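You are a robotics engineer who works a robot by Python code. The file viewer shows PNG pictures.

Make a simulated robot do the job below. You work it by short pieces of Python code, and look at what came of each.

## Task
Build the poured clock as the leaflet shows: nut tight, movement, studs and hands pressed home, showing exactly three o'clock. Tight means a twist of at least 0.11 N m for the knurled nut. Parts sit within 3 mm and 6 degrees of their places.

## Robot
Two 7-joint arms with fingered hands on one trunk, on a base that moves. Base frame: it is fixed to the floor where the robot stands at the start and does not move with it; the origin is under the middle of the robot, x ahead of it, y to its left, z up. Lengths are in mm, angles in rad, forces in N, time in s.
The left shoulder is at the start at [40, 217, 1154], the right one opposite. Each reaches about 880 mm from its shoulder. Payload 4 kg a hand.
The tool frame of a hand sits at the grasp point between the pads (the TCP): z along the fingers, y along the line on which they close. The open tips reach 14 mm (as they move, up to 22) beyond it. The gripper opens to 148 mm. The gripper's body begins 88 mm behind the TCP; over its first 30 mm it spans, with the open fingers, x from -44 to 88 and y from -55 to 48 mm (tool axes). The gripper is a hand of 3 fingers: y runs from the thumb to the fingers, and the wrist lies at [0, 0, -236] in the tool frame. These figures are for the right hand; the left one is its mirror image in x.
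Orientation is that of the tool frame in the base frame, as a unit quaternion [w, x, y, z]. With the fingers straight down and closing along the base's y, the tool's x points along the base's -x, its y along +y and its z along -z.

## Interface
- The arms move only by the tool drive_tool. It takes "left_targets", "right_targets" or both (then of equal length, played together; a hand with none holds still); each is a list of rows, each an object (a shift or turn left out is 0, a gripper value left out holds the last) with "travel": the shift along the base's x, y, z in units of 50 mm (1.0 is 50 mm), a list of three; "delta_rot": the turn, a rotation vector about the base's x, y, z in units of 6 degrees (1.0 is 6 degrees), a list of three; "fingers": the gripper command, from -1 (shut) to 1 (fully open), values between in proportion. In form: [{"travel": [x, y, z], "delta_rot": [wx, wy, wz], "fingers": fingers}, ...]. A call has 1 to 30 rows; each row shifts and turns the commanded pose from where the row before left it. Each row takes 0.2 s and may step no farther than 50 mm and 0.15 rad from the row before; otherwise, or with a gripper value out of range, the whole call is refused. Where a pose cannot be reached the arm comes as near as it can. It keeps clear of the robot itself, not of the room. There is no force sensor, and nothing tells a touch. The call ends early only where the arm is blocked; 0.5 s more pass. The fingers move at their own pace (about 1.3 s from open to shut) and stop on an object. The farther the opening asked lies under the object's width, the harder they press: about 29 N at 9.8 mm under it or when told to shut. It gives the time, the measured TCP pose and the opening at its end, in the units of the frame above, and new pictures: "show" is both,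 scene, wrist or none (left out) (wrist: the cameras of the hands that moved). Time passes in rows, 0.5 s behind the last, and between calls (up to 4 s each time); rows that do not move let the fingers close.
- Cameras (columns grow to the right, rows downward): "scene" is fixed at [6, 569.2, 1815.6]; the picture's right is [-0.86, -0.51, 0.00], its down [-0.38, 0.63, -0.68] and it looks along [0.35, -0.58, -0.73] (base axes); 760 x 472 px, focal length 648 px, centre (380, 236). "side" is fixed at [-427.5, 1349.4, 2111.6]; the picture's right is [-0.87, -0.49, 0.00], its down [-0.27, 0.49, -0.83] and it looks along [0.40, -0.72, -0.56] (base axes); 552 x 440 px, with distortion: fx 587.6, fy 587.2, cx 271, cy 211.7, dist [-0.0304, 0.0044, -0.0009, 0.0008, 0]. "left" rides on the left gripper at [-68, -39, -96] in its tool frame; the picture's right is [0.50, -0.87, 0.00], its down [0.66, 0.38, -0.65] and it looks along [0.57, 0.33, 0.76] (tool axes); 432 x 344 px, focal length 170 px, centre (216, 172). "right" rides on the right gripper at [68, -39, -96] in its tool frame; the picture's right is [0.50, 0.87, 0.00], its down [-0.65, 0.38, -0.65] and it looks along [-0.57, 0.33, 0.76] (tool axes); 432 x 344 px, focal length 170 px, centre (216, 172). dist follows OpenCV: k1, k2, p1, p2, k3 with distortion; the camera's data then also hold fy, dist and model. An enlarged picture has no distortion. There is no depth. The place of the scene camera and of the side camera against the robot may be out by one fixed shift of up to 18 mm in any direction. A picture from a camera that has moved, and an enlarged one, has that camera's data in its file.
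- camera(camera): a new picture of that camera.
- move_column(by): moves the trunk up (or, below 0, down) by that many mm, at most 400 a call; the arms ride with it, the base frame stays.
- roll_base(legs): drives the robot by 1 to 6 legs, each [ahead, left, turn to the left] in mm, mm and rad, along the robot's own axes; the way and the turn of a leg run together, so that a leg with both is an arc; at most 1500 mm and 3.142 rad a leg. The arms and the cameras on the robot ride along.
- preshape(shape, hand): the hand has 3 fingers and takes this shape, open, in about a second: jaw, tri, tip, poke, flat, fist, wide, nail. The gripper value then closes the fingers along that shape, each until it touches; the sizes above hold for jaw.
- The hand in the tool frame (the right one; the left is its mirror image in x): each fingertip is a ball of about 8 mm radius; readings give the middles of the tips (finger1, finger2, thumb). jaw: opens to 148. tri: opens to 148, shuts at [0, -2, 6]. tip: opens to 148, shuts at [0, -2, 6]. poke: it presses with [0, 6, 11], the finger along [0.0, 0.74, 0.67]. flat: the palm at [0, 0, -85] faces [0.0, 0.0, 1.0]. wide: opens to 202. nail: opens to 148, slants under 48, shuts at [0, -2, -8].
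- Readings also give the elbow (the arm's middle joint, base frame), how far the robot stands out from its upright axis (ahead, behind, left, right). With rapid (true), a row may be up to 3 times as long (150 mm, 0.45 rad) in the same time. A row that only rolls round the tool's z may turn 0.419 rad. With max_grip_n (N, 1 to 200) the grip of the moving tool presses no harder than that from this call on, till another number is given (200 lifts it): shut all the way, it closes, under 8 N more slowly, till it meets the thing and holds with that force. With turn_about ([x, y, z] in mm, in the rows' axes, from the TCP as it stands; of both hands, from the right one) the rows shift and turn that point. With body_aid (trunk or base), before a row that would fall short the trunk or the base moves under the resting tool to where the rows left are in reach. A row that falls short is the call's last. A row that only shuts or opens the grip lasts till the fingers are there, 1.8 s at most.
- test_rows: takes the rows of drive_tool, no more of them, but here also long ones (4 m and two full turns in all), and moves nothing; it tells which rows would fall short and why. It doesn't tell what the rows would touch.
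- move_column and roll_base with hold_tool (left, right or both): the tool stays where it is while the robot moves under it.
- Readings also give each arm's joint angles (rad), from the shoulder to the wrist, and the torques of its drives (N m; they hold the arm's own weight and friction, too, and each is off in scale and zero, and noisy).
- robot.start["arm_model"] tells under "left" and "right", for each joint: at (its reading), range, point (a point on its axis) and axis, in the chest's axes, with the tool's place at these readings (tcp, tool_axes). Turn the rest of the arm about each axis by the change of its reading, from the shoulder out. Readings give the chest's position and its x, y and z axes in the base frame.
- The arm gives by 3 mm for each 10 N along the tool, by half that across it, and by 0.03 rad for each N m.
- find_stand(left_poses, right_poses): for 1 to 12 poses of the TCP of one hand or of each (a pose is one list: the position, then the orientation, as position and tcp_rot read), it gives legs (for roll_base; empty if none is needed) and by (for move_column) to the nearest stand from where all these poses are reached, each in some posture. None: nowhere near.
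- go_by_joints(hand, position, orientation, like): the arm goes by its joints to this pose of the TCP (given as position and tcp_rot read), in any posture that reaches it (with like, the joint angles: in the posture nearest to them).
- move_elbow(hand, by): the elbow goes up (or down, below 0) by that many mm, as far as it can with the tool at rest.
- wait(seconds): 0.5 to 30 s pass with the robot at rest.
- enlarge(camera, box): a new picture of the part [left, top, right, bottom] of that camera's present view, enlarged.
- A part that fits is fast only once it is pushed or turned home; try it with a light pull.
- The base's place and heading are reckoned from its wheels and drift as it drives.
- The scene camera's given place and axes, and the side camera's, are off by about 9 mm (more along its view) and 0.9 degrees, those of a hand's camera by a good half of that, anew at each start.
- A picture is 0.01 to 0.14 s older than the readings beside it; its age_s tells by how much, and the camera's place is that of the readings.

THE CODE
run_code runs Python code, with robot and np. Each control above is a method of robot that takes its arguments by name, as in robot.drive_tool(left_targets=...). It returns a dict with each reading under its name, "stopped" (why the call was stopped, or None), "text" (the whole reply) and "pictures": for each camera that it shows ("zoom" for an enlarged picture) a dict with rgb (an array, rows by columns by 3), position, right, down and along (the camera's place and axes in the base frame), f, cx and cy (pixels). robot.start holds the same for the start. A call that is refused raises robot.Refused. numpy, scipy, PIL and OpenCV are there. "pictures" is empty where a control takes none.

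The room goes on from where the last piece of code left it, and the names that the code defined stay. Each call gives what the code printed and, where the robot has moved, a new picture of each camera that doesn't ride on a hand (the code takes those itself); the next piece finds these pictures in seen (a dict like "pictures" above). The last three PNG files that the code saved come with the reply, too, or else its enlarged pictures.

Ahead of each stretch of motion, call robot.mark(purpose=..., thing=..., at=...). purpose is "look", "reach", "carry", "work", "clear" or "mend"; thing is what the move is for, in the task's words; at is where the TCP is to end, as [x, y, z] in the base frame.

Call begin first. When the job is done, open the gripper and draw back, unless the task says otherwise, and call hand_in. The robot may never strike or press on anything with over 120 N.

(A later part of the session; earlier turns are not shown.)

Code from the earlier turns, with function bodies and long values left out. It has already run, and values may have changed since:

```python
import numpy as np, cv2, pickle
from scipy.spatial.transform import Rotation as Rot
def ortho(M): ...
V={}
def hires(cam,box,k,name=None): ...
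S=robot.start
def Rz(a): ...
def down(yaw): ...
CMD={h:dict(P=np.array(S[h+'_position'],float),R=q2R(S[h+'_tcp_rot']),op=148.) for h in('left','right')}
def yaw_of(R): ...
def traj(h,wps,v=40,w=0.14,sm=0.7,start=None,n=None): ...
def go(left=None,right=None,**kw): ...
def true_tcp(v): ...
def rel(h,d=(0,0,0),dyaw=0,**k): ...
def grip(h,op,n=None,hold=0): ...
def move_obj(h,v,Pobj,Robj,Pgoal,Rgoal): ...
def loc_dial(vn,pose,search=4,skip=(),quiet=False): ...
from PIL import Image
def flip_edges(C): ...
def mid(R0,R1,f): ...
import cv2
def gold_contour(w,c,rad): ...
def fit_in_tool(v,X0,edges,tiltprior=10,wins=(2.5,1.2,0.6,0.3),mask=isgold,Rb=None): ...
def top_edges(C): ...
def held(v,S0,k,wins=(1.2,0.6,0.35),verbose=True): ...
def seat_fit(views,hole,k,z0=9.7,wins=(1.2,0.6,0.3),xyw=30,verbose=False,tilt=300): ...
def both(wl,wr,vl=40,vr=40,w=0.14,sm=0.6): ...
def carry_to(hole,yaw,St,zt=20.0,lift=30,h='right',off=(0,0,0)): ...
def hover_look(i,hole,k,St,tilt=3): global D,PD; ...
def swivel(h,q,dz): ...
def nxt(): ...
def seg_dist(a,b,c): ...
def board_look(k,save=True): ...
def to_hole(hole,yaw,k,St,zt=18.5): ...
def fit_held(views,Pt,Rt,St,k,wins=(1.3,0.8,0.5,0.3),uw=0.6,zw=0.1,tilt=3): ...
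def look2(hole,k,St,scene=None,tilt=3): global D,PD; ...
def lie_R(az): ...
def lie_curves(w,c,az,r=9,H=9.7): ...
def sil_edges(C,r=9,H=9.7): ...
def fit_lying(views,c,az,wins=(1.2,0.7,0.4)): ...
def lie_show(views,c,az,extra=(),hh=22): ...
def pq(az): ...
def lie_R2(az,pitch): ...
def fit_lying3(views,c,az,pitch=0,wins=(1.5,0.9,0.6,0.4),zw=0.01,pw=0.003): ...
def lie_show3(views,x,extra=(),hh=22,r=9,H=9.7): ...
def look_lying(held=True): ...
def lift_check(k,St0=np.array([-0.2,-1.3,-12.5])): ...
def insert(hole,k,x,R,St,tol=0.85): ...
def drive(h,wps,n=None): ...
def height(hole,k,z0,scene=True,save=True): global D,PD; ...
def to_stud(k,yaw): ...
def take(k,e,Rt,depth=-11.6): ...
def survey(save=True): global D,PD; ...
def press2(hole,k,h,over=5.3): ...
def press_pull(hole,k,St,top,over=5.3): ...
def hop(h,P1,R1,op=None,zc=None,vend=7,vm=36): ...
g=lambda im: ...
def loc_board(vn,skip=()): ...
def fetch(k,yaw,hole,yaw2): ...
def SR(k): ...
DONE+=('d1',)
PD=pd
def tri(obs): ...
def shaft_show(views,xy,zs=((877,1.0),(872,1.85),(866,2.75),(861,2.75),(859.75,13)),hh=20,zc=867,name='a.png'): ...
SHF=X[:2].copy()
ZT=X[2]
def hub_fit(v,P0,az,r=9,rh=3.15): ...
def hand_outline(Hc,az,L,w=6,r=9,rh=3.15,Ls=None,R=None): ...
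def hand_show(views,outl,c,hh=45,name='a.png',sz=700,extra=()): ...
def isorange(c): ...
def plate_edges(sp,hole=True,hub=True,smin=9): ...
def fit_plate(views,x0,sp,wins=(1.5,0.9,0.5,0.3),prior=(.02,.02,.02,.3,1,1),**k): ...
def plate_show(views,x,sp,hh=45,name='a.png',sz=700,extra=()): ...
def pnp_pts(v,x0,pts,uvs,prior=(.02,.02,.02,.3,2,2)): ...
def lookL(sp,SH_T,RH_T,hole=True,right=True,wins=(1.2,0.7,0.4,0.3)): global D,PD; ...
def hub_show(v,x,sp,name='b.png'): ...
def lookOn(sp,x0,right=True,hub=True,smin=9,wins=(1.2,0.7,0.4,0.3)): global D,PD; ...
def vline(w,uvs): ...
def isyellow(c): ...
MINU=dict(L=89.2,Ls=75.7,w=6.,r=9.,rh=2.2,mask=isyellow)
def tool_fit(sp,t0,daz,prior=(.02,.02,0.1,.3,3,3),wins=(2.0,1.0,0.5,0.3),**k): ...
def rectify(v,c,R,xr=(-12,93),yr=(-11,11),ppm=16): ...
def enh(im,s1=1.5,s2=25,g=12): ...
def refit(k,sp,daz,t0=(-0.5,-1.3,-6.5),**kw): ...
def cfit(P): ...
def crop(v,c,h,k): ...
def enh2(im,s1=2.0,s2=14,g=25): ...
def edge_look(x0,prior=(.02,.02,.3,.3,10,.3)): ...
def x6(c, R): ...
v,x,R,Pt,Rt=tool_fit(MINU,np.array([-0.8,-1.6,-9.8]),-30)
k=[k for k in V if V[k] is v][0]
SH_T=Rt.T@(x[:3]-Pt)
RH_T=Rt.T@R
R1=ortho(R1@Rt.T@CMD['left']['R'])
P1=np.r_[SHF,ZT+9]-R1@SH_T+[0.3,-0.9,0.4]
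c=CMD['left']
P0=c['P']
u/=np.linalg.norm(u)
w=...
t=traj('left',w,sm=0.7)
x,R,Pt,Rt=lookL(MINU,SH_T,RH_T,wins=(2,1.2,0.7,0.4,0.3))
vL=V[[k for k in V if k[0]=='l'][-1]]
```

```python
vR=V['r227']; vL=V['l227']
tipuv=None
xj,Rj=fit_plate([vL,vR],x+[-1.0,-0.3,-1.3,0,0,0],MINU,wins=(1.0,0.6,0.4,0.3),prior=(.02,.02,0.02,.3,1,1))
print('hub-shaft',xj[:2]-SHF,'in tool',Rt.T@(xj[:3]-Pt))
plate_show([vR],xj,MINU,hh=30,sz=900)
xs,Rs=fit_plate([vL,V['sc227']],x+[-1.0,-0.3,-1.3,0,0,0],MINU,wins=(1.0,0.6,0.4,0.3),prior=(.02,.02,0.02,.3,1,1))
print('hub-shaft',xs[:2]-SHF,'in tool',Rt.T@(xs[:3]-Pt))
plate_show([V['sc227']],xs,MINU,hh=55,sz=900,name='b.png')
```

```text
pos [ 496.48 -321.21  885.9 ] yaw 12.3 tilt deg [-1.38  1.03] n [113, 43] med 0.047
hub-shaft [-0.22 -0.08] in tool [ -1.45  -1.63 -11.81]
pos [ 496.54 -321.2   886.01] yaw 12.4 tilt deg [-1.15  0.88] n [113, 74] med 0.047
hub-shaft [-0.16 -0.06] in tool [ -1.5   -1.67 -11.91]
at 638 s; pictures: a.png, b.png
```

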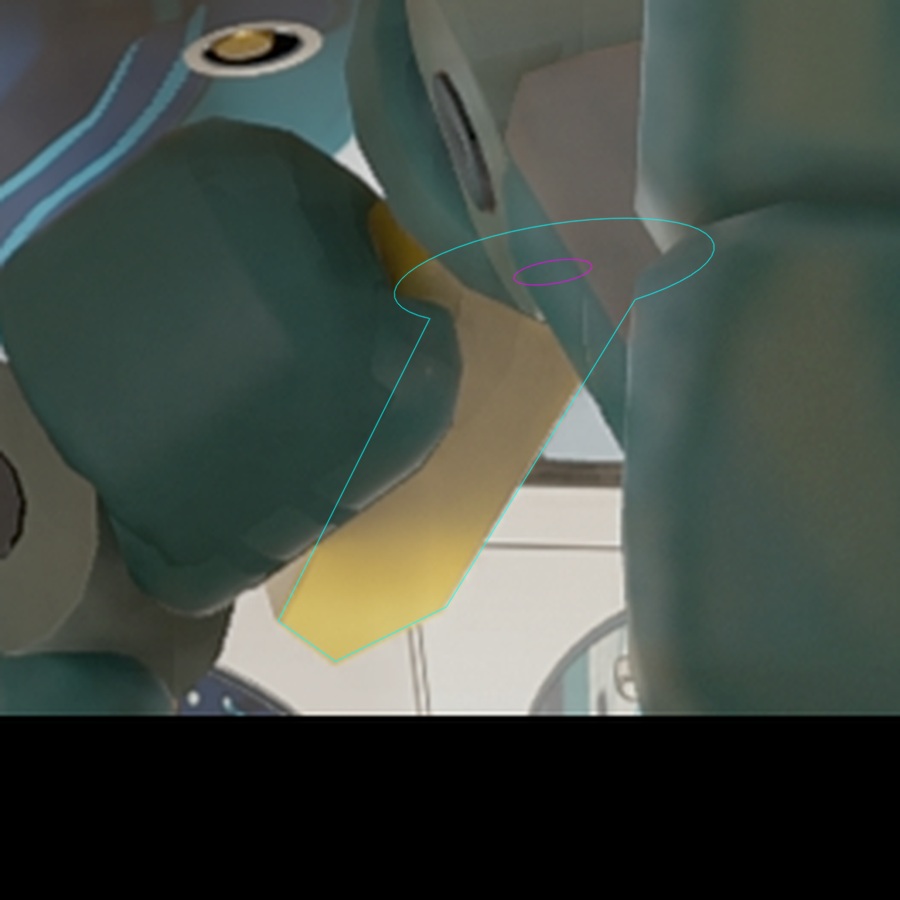

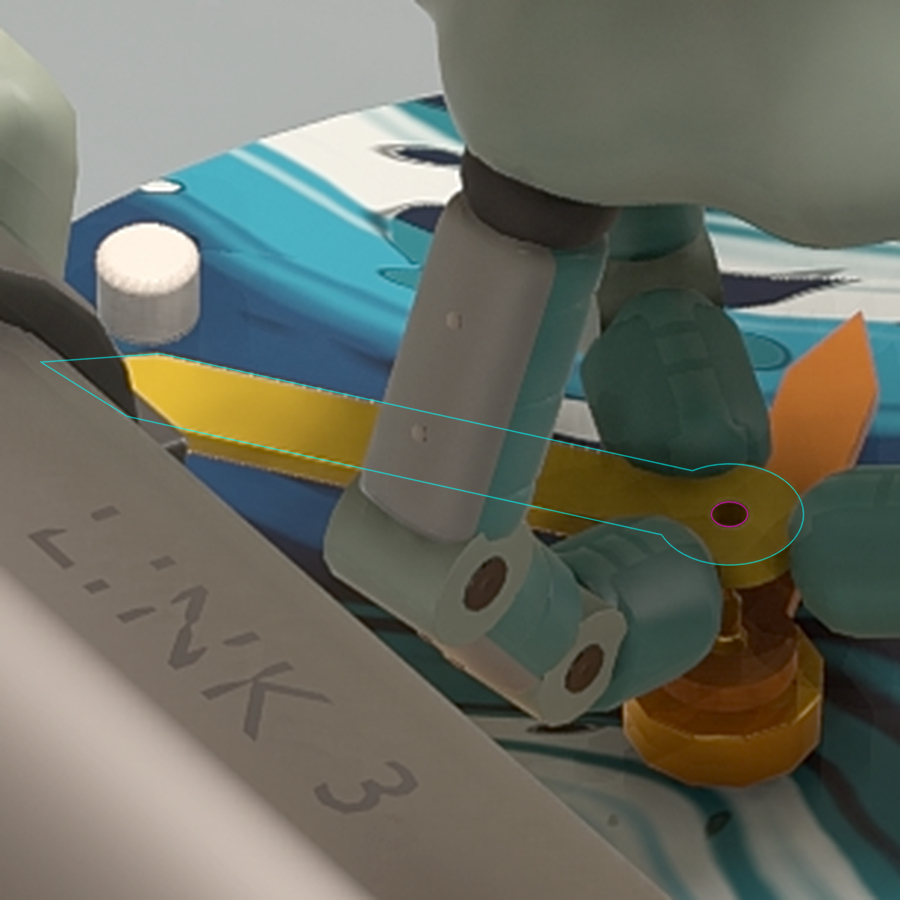

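```python
def lookJ(sp,x0,hole=True,wins=(1.5,0.9,0.5,0.3),show=True):
    """left + scene views fitted together"""
    i=nxt(); v=hires('left',[20,0,412,270],5,'l%d'%i); s=hires('scene',[335,140,435,215],6,'sc%d'%i)
    loc_dial('l%d'%i,PD,skip=DONE); Pt,Rt=true_tcp(v)
    x,R=fit_plate([v],x0,sp,hole=hole,wins=wins,prior=(.02,.02,0.5,.3,1,1))
    x,R=fit_plate([v,s],x,sp,hole=hole,wins=(0.7,0.4,0.3),prior=(.02,.02,0.02,.3,1,1))
    print('cmd-true',CMD['left']['P']-Pt,'hub-shaft',x[:2]-SHF,'z %.2f'%x[2],'angle from 12: %.2f'%((np.degrees(PD[3]-x[3])+180)%360-180),'in tool',Rt.T@(x[:3]-Pt))
    if show: hub_show(v,x,sp); plate_show([v,s],x,sp,hh=48,extra=[(np.r_[SHF,ZT],1.0)])
    return v,x,R,Pt,Rt
goalP=np.r_[SHF,881.7]; m=move_obj('left',vL,xj[:3],Rj,goalP,Rz(PD[3])); print(m['P']-CMD['left']['P'])
c=CMD['left']
robot.mark(purpose='carry',thing='yellow minute hand',at=[float(q) for q in m['P']+[0,0,-9]])
drive('left',[dict(P=c['P']+(m['P']-c['P'])*0.6,R=mid(c['R'],m['R'],0.7),op=0),dict(m,op=0)])
v,x,R,Pt,Rt=lookJ(MINU,np.r_[goalP,PD[3],0,0])
```

```text
[ 0.43  0.31 -4.23]
l228 n 20 med 0.04 max 0.82 e [-0.89 -1.78 -1.25 -0.18  0.29 -0.67]
pos [ 496.82 -320.87  882.07] yaw 13.3 tilt deg [-0.32 -2.39] n [112] med 0.024
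pos [ 496.5  -320.99  881.71] yaw 13.4 tilt deg [-0.76 -2.58] n [112, 71] med 0.051
cmd-true [ 0.61 -0.71  0.84] hub-shaft [-0.2   0.14] z 881.71 angle from 12: 0.86 in tool [ -1.44  -1.36 -11.81]
at 639 s; pictures: scene, side, b.png, a.png
```

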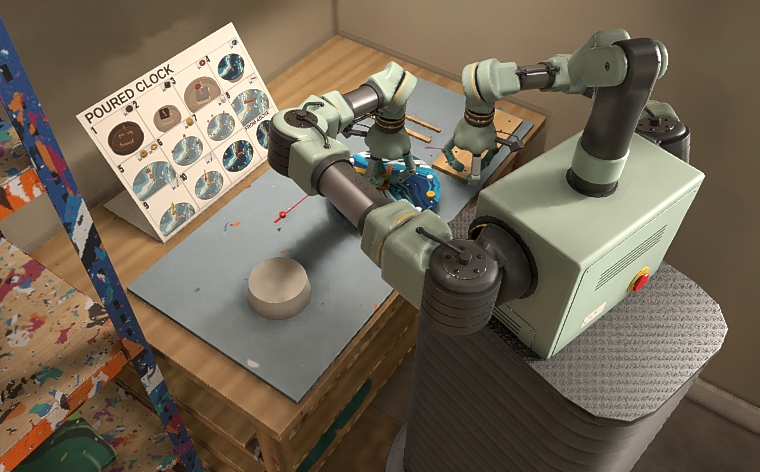

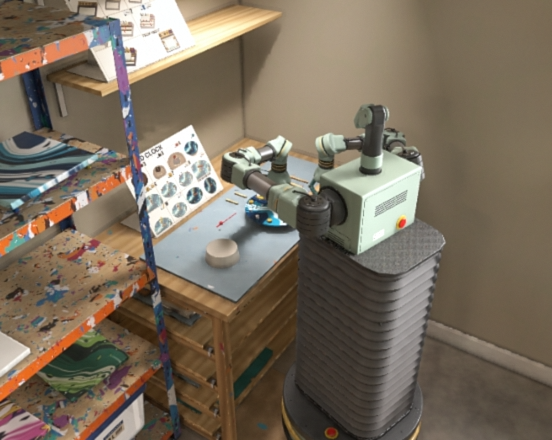

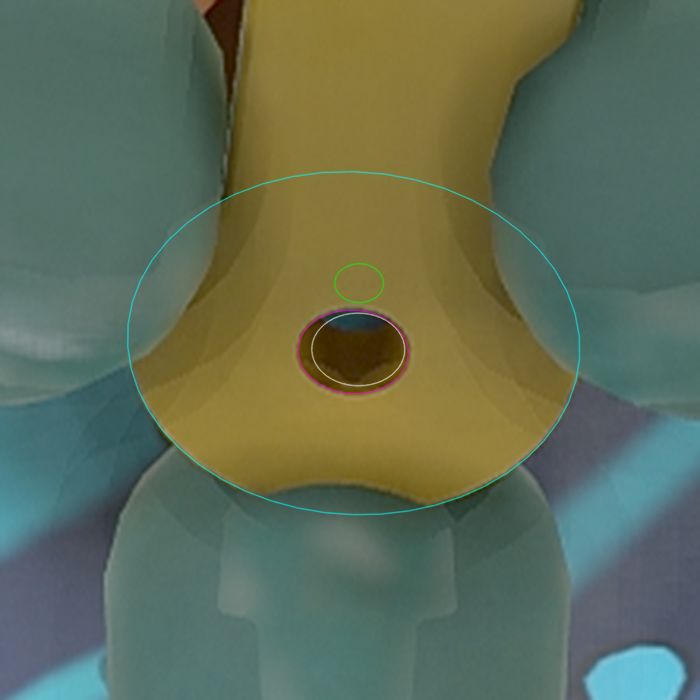

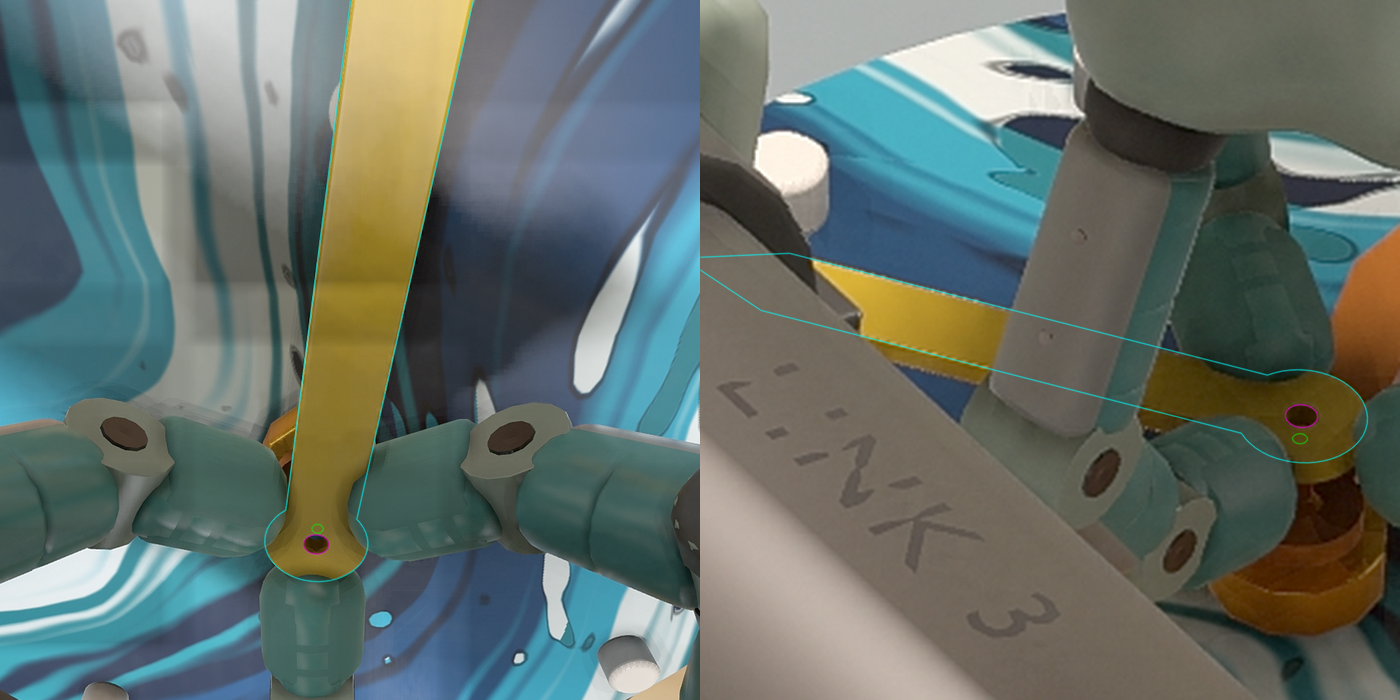

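```python
goalP=np.r_[SHF,876.6]; m=move_obj('left',v,x[:3],R,goalP,mid(R,Rz(PD[3]),0.8)); print(m['P']-CMD['left']['P'])
c=CMD['left']
drive('left',[dict(P=c['P']+(m['P']-c['P'])*0.5,R=mid(c['R'],m['R'],0.5),op=0),dict(m,op=0)])
v,x,R,Pt,Rt=lookJ(MINU,np.r_[goalP,PD[3],0,0]); print(S['left_opening'])
```

```text
[-0.23 -0.04 -5.05]
l229 n 18 med 0.05 max 0.28 e [-1.33  0.06 -1.   -0.41  0.32  0.84]
pos [ 497.67 -320.58  878.11] yaw 14.5 tilt deg [ 1.81 -0.85] n [113] med 0.023
pos [ 497.26 -320.76  877.63] yaw 14.6 tilt deg [ 1.88 -0.93] n [113, 61] med 0.030
cmd-true [ 0.03 -1.31 -0.06] hub-shaft [0.56 0.38] z 877.63 angle from 12: -0.34 in tool [ -1.34  -1.47 -11.94]
15.4
at 639 s; pictures: scene, side, b.png, a.png
```

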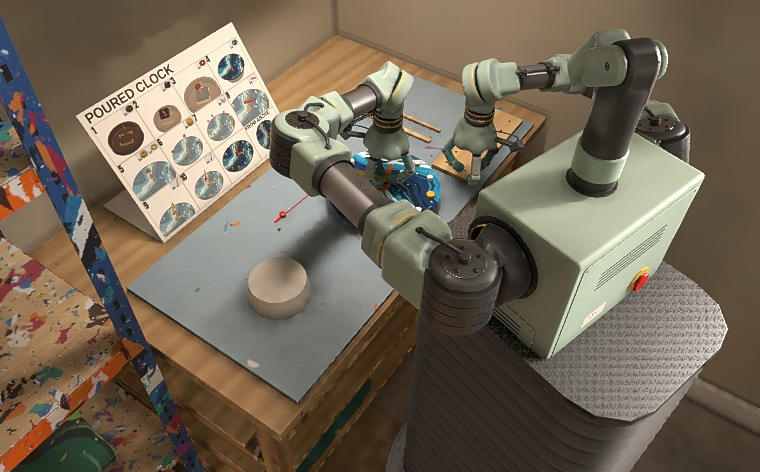

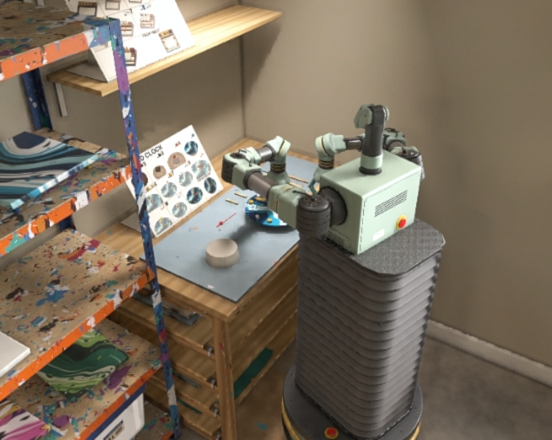

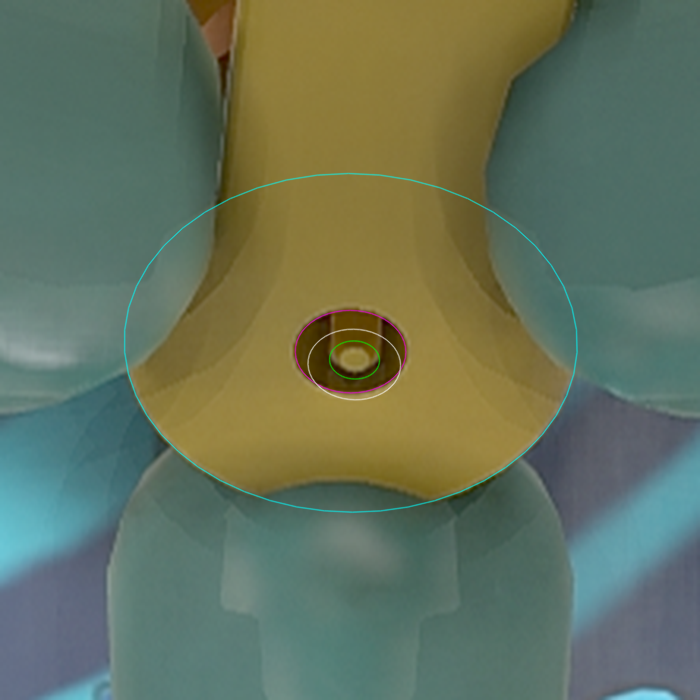

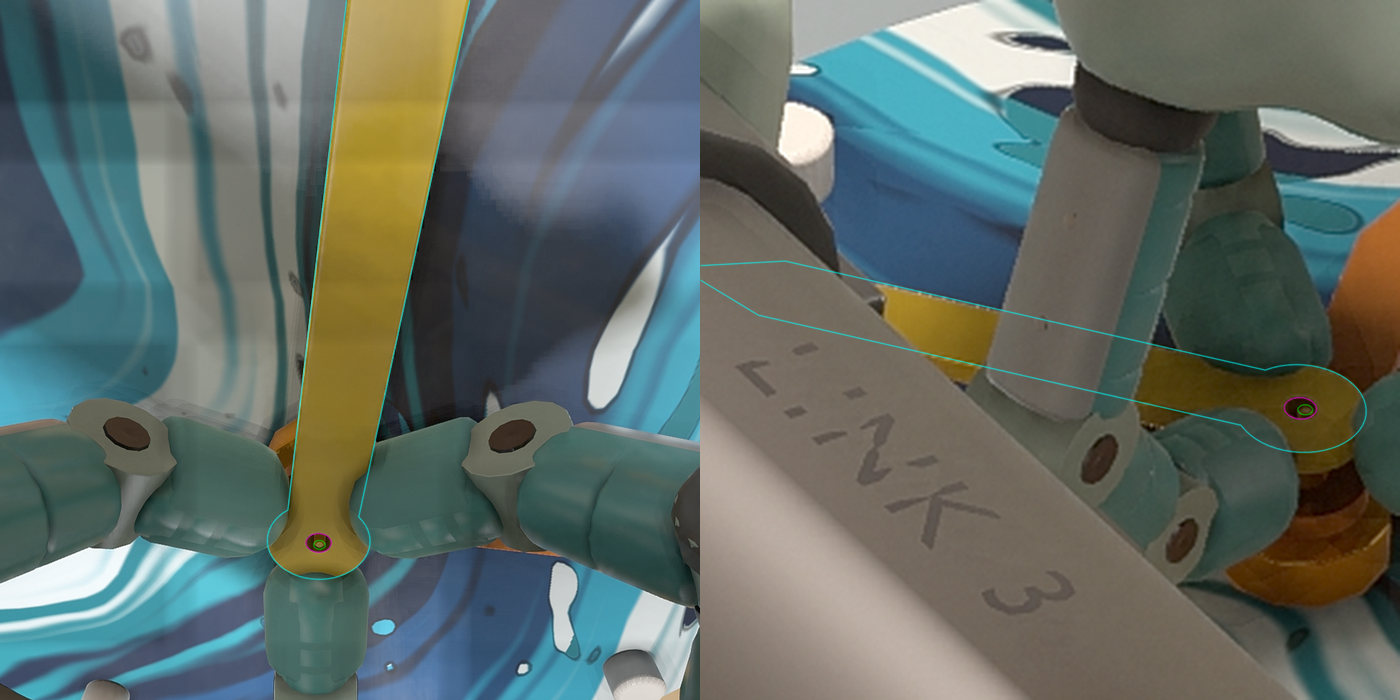

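```python
goalP=np.r_[SHF,874.9]; m=move_obj('left',v,x[:3],R,goalP,R); d=m['P']-CMD['left']['P']; print(d)
drive('left',[rel('left',(d[0],d[1],-0.9),op=0),rel('left',(d[0],d[1],-1.8),op=0),rel('left',d,op=0)])
v,x,R,Pt,Rt=lookJ(MINU,np.r_[goalP,PD[3],0,0]); print(S['left_opening'])
q=hires('right',[225,195,345,305],6,'r%d'%nxt()); Image.fromarray(q['rgb'][::-1,::-1]).save('c.png')
```

```text
[-0.56 -0.38 -2.73]
l230 n 18 med 0.05 max 0.26 e [ 1.29  0.98 -0.62 -0.67 -1.05 -0.21]
pos [ 497.12 -321.51  875.46] yaw 15.0 tilt deg [ 2.9 -1.1] n [113] med 0.028
pos [ 496.59 -321.69  874.82] yaw 14.9 tilt deg [ 2.63 -0.95] n [113, 63] med 0.057
cmd-true [ 0.11 -0.82  0.13] hub-shaft [-0.11 -0.56] z 874.82 angle from 12: -0.70 in tool [ -1.28  -1.5  -12.05]
15.5
at 640 s; pictures: scene, side, b.png, a.png, c.png
```

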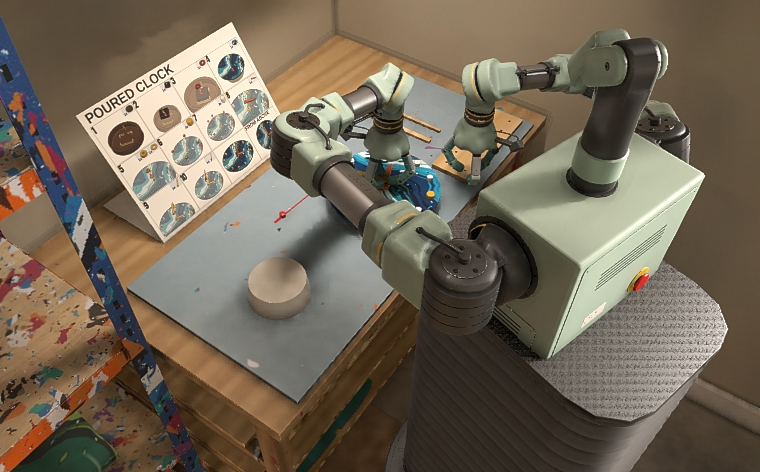

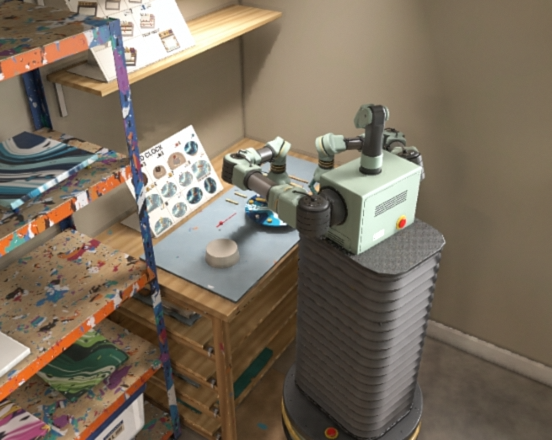

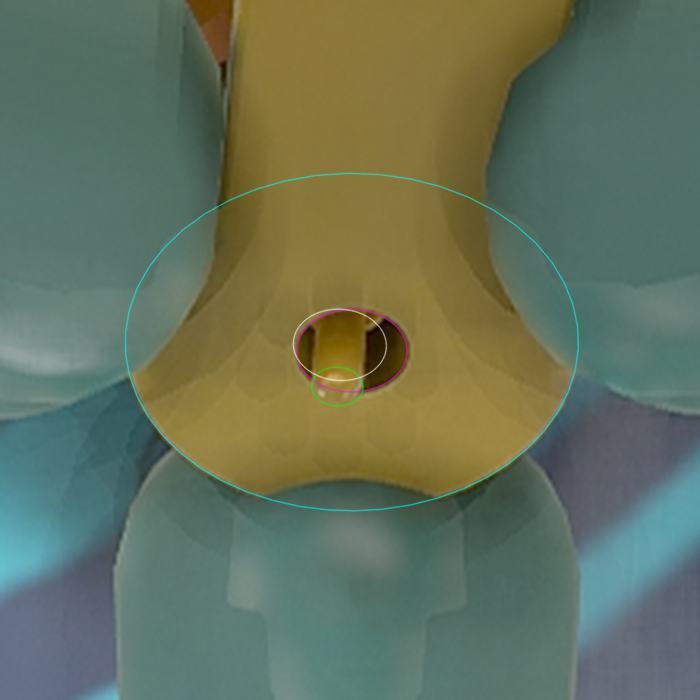

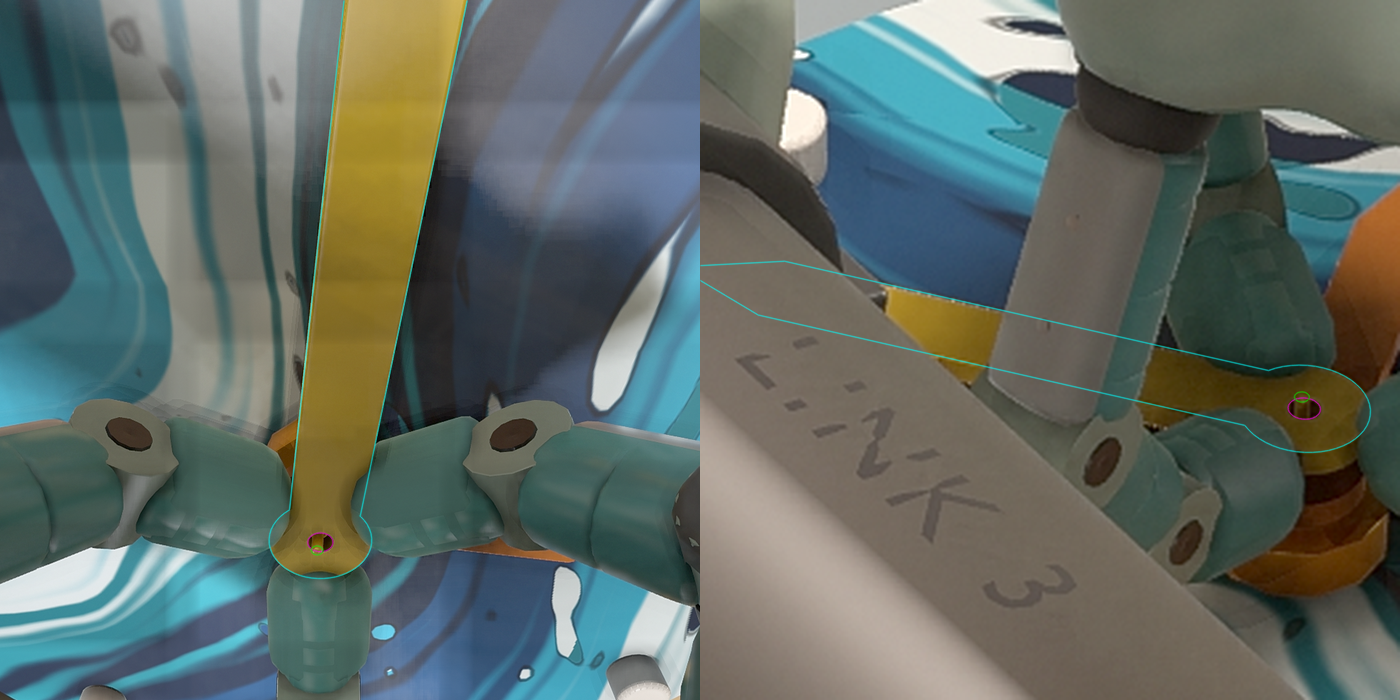

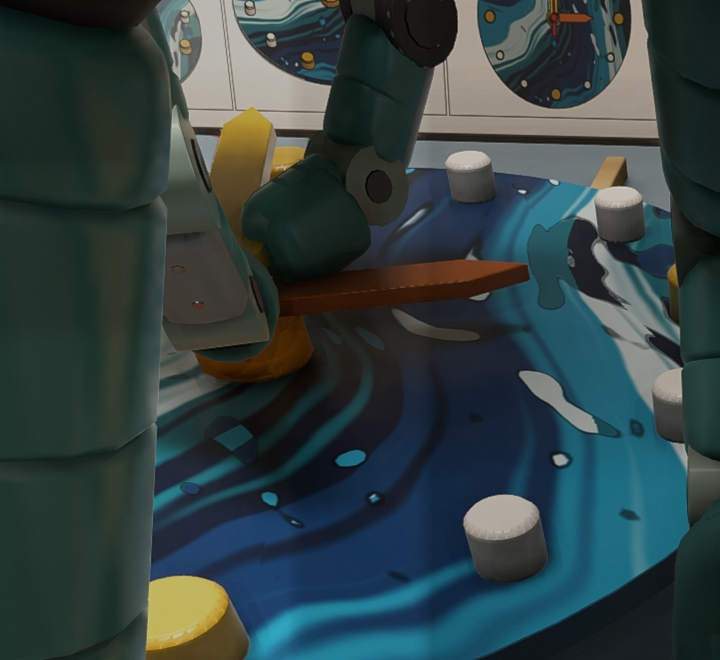

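```python
drive('left',[rel('left',(0.05,0.35,-0.9),op=0)])
grip('left',22)
print(S['left_opening'])
x0=x.copy(); x0[2]-=1.5
i=nxt(); v=hires('left',[20,0,412,270],5,'l%d'%i); s=hires('scene',[335,140,435,215],6,'sc%d'%i); q=hires('right',[225,195,345,305],6,'r%d'%i)
Image.fromarray(cv2.resize(v['rgb'],None,fx=0.6,fy=0.6,interpolation=cv2.INTER_AREA)).save('a.png')
Image.fromarray(np.hstack([cv2.resize(s['rgb'],(880,660)),q['rgb'][::-1,::-1]])).save('b.png')
```

```text
20.5
at 642 s; pictures: scene, side, a.png, b.png
```

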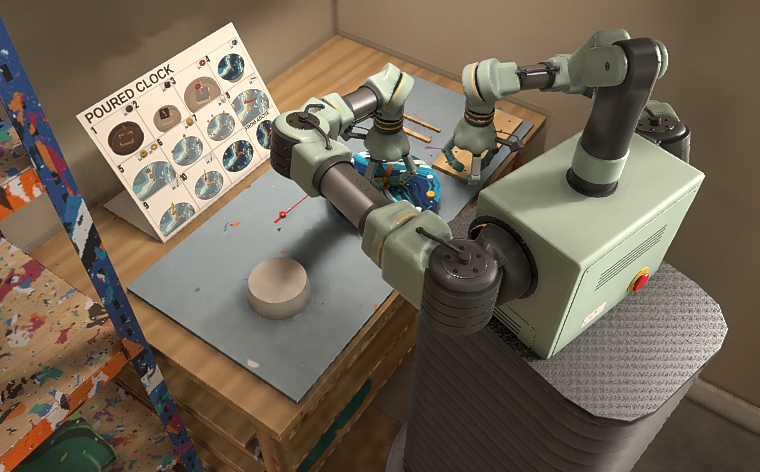

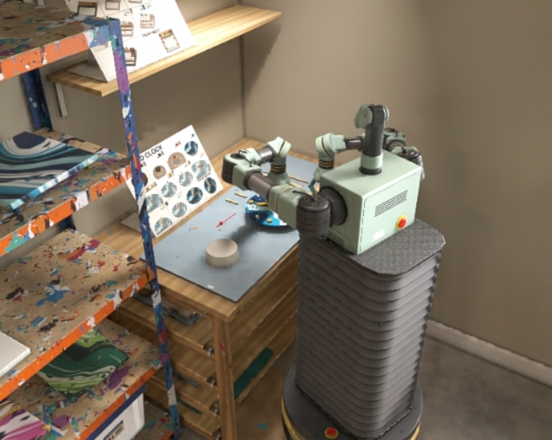

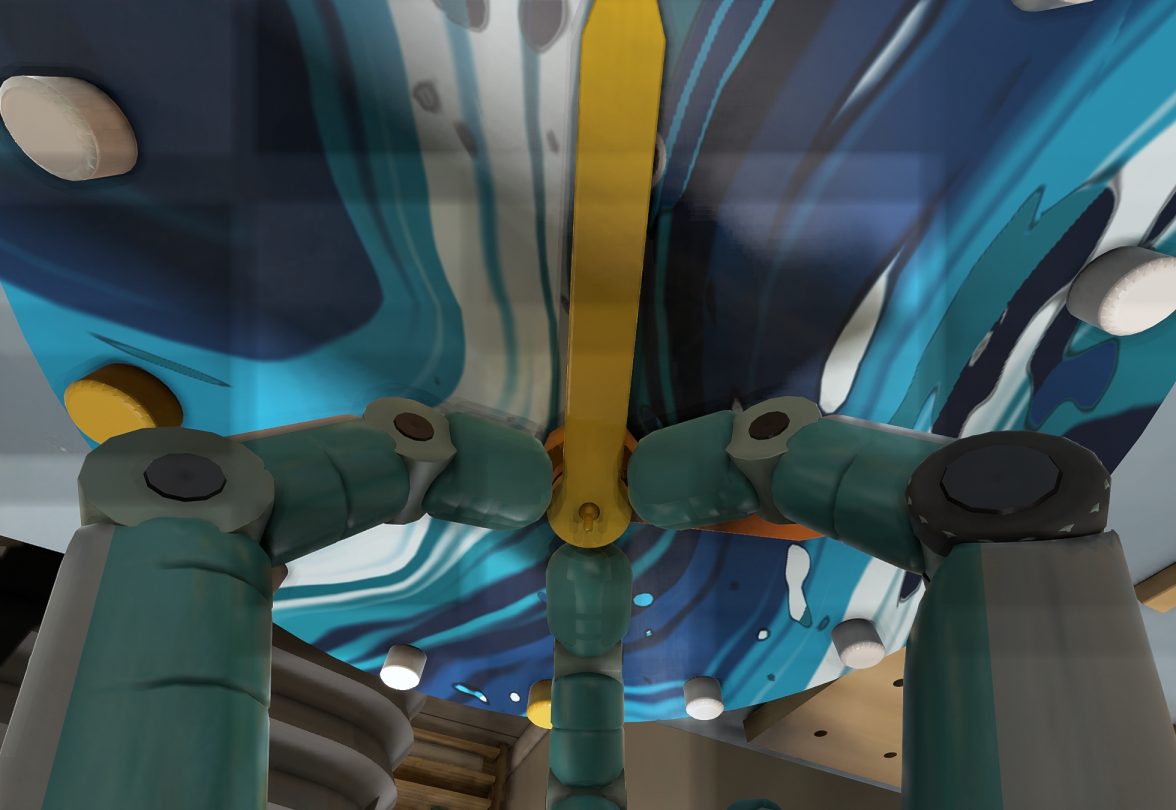

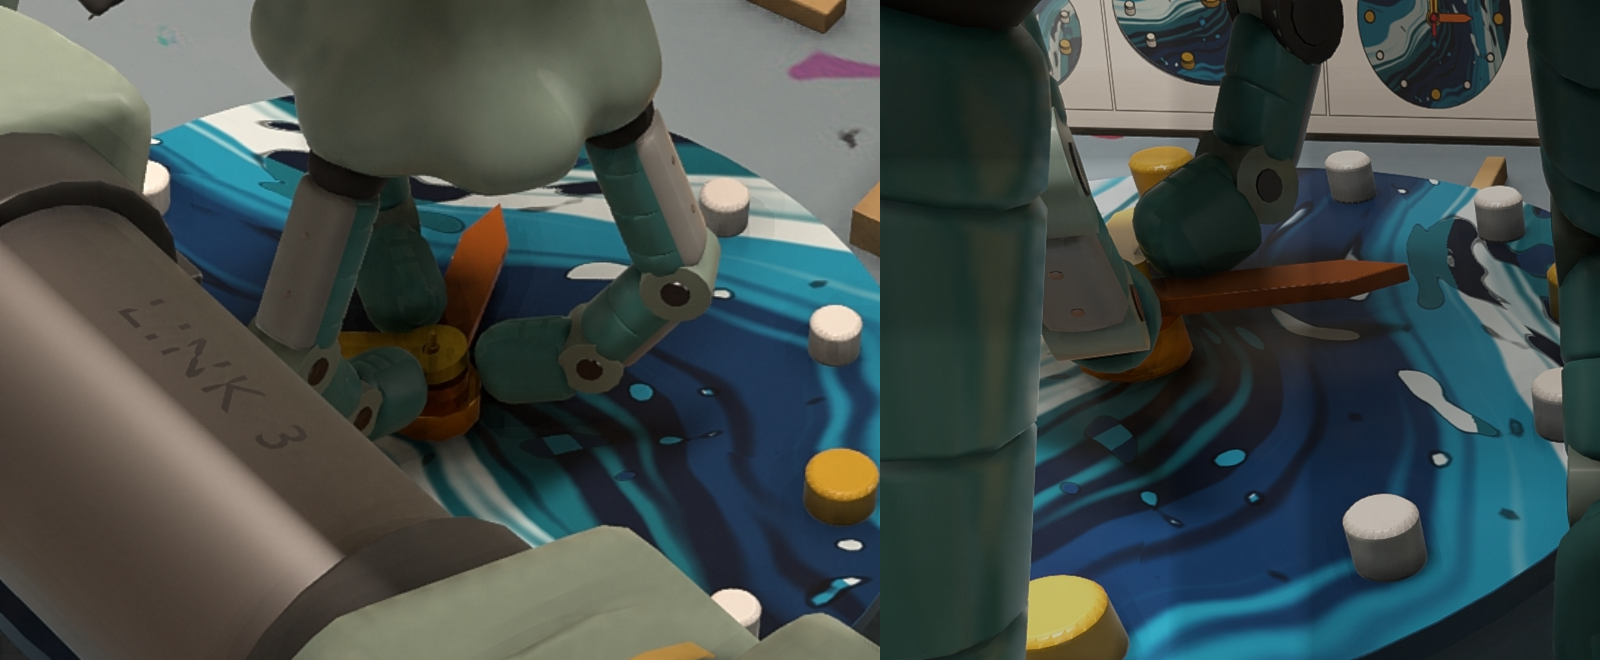

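```python
loc_dial('l%d'%i,PD,skip=DONE); Pt,Rt=true_tcp(v)
best=None
for tl in (8,11,14):
    x0=np.r_[SHF+[0.4,0],872.8,PD[3],np.radians(tl)*np.array([-np.sin(PD[3]),np.cos(PD[3])])]
    x,R=fit_plate([v],x0,MINU,wins=(1.5,0.9,0.5,0.3),prior=(.05,.05,0.3,.3,1,1))
x,R=fit_plate([v,s],x,MINU,wins=(0.7,0.4,0.3),prior=(.02,.02,0.02,.3,1,1))
print('cmd-true',CMD['left']['P']-Pt,'hub-shaft',x[:2]-SHF,'z %.2f'%x[2],'angle from 12: %.2f'%((np.degrees(PD[3]-x[3])+180)%360-180),'in tool',Rt.T@(x[:3]-Pt),'tip',x[:3]+R@[89,0,-4])
hub_show(v,x,MINU); plate_show([v,s],x,MINU,hh=48,extra=[(np.r_[SHF,ZT],1.0)])
```

```text
l232 n 18 med 0.06 max 0.28 e [ 1.37  0.92 -0.85 -0.36 -0.59 -0.5 ]
pos [ 497.19 -321.07  871.57] yaw 18.1 tilt deg [-2.52 10.94] n [133] med 0.024
pos [ 497.19 -321.07  871.57] yaw 18.1 tilt deg [-2.54 10.91] n [133] med 0.022
pos [ 497.19 -321.07  871.56] yaw 18.1 tilt deg [-2.6 10.9] n [133] med 0.024
pos [ 497.05 -321.11  871.42] yaw 18.2 tilt deg [-3.23 10.56] n [133, 63] med 0.032
cmd-true [ 0.4  -0.74 -0.05] hub-shaft [0.35 0.03] z 871.42 angle from 12: -3.96 in tool [-1.86 -1.9  -9.35] tip [ 579.31 -294.05  850.45]
at 642 s; pictures: b.png, a.png
```

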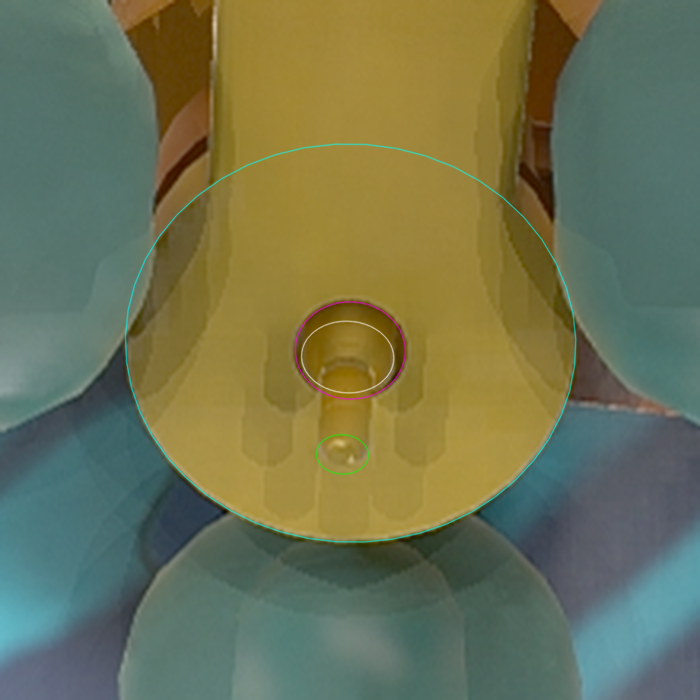

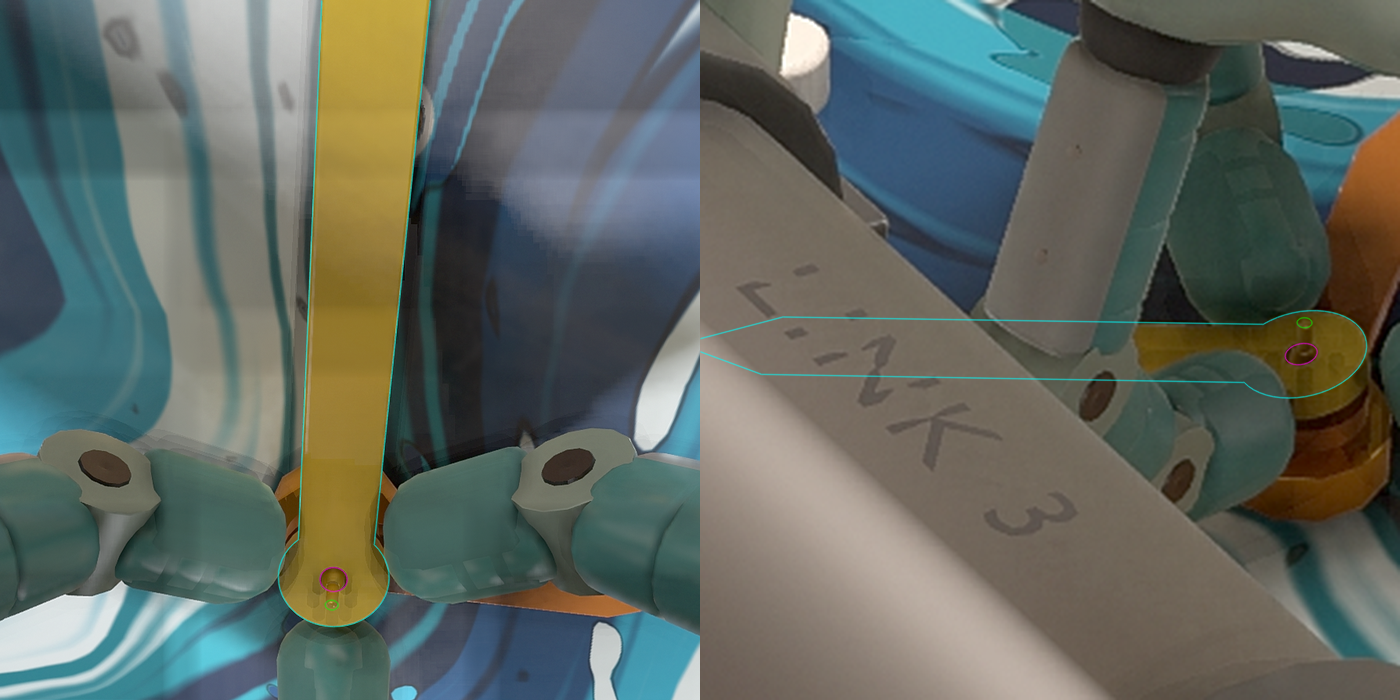

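```python
RH0=down(30).T@np.eye(3); TG=np.array([-0.9,-1.6,-7.3])
Rg=R@RH0.T; Pg=x[:3]-Rg@TG
c=CMD['left']; m=dict(P=c['P']+(Pg-Pt),R=ortho(Rg@Rt.T@c['R'])); print(m['P']-c['P'],np.degrees(Rot.from_matrix(Rg@Rt.T).as_rotvec()))
t=[dict(P=c['P']+(m['P']-c['P'])*a+[0,0,b],R=mid(c['R'],m['R'],g_),op=22) for a,b,g_ in [(0.4,1.2,0.15),(0.8,0.8,0.6),(1,0,1)]]
robot.mark(purpose='reach',thing='yellow minute hand (regrip higher for the press)',at=[float(q) for q in m['P']])
r=go(left=t)
v,x2,R2,Pt,Rt=lookJ(MINU,x)
```

```text
[-0.56 -0.12  2.52] [-5.72 11.15 -2.62]
l233 n 17 med 0.09 max 0.45 e [-0.57 -0.46 -0.29 -0.72 -0.04  1.6 ]
pos [ 497.53 -320.91  871.75] yaw 18.1 tilt deg [-2.66 10.73] n [128] med 0.021
pos [ 497.03 -321.1   871.38] yaw 18.2 tilt deg [-2.84 10.54] n [125, 108] med 0.055
cmd-true [ 1.12 -1.62 -0.59] hub-shaft [0.33 0.03] z 871.38 angle from 12: -3.95 in tool [-0.76 -2.74 -6.82]
at 643 s; pictures: scene, side, b.png, a.png
```

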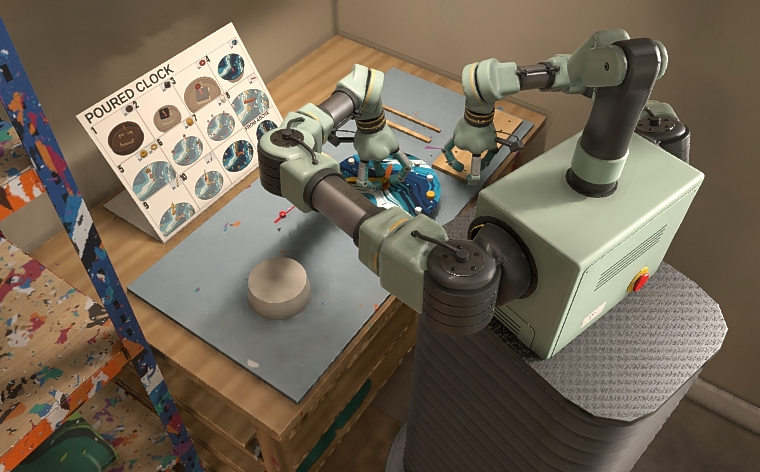

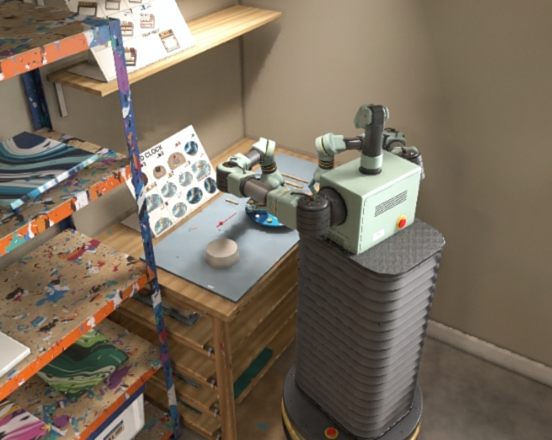

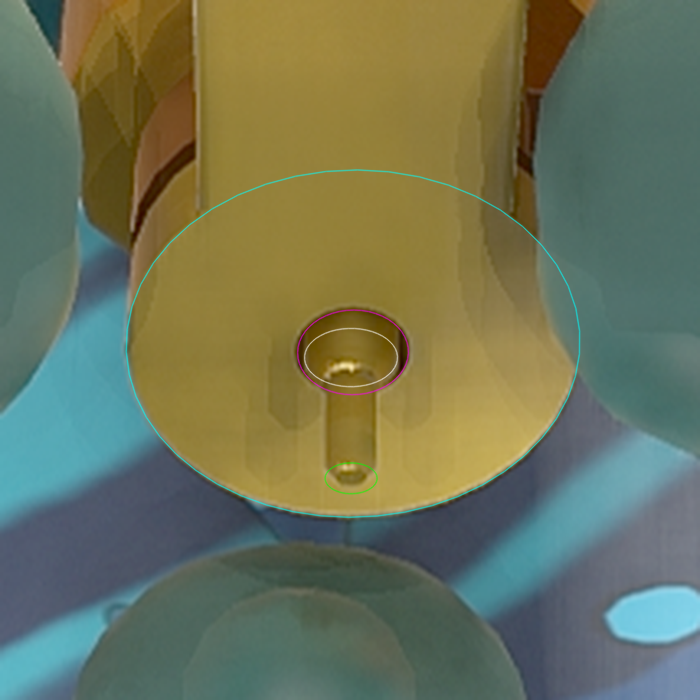

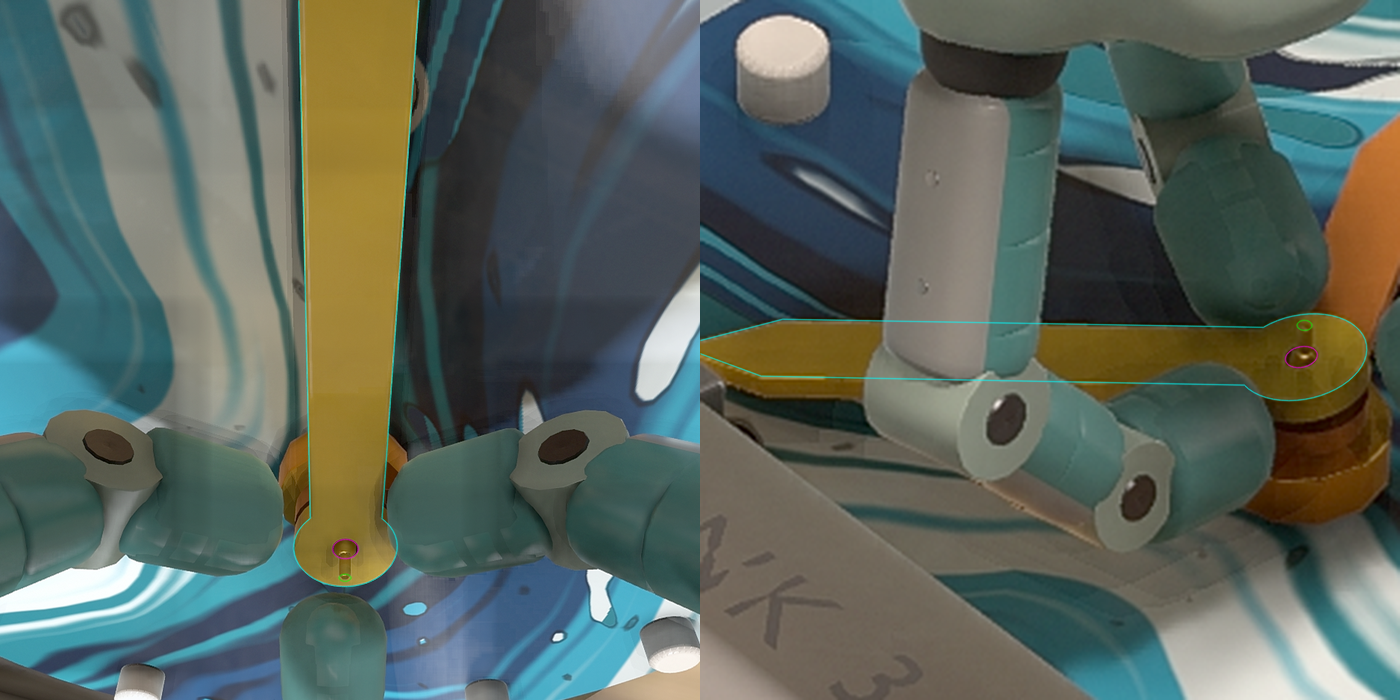

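```python
t_=Rt.T@(x2[:3]-Pt); d=Rt@(t_-np.array([-0.9,-1.6,-7.5]))*0.9; print(d)
drive('left',[rel('left',d,op=22)])
grip('left',0,n=5); print(S['left_opening'])
c=CMD['left']; Ptn=Pt+d
def cmd_obj(Pg,Rg):
    dR=Rg@R2.T; Pn=Pg+dR@(Ptn-x2[:3]); return dict(P=c['P']+(Pn-Ptn),R=ortho(dR@c['R']),op=0)
Rl=Rz(PD[3]); tilt=Rot.from_rotvec([x2[4],x2[5],0])
def Rmix(ft,fy): return Rot.from_rotvec(np.array([x2[4],x2[5],0])*(1-ft)).as_matrix()@Rz(x2[3]+(PD[3]-x2[3])*fy)
t=[cmd_obj(np.r_[x2[:2]+(SHF-x2[:2])*ft,871.4+0.6*min(1,2*ft)],Rmix(ft,fy)) for ft,fy in [(0.2,0.3),(0.45,0.8),(0.75,1),(1,1)]]
robot.mark(purpose='work',thing='yellow minute hand (level, turn to 12, press home)',at=[float(q) for q in t[-1]['P']])
drive('left',t); print(S['left_opening'])
v,x,R,Pt,Rt=lookJ(MINU,np.r_[SHF,871.8,PD[3],0,0],wins=(3,2,1.2,0.6,0.3))
```

```text
[ 0.56 -0.82 -0.68]
13.4
13.5
l234 n 19 med 0.05 max 1.00 e [ 0.17 -0.7  -0.27 -0.06 -0.31  1.87]
pos [ 496.65 -321.23  871.47] yaw 14.6 tilt deg [ 3.12 -8.15] n [100] med 0.055
pos [ 496.47 -321.24  871.24] yaw 14.5 tilt deg [ 2.78 -8.57] n [101, 62] med 0.052
cmd-true [ 0.93 -1.13 -0.89] hub-shaft [-0.24 -0.1 ] z 871.24 angle from 12: -0.30 in tool [-0.87 -1.14 -6.38]
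at 646 s; pictures: scene, side, b.png, a.png
```

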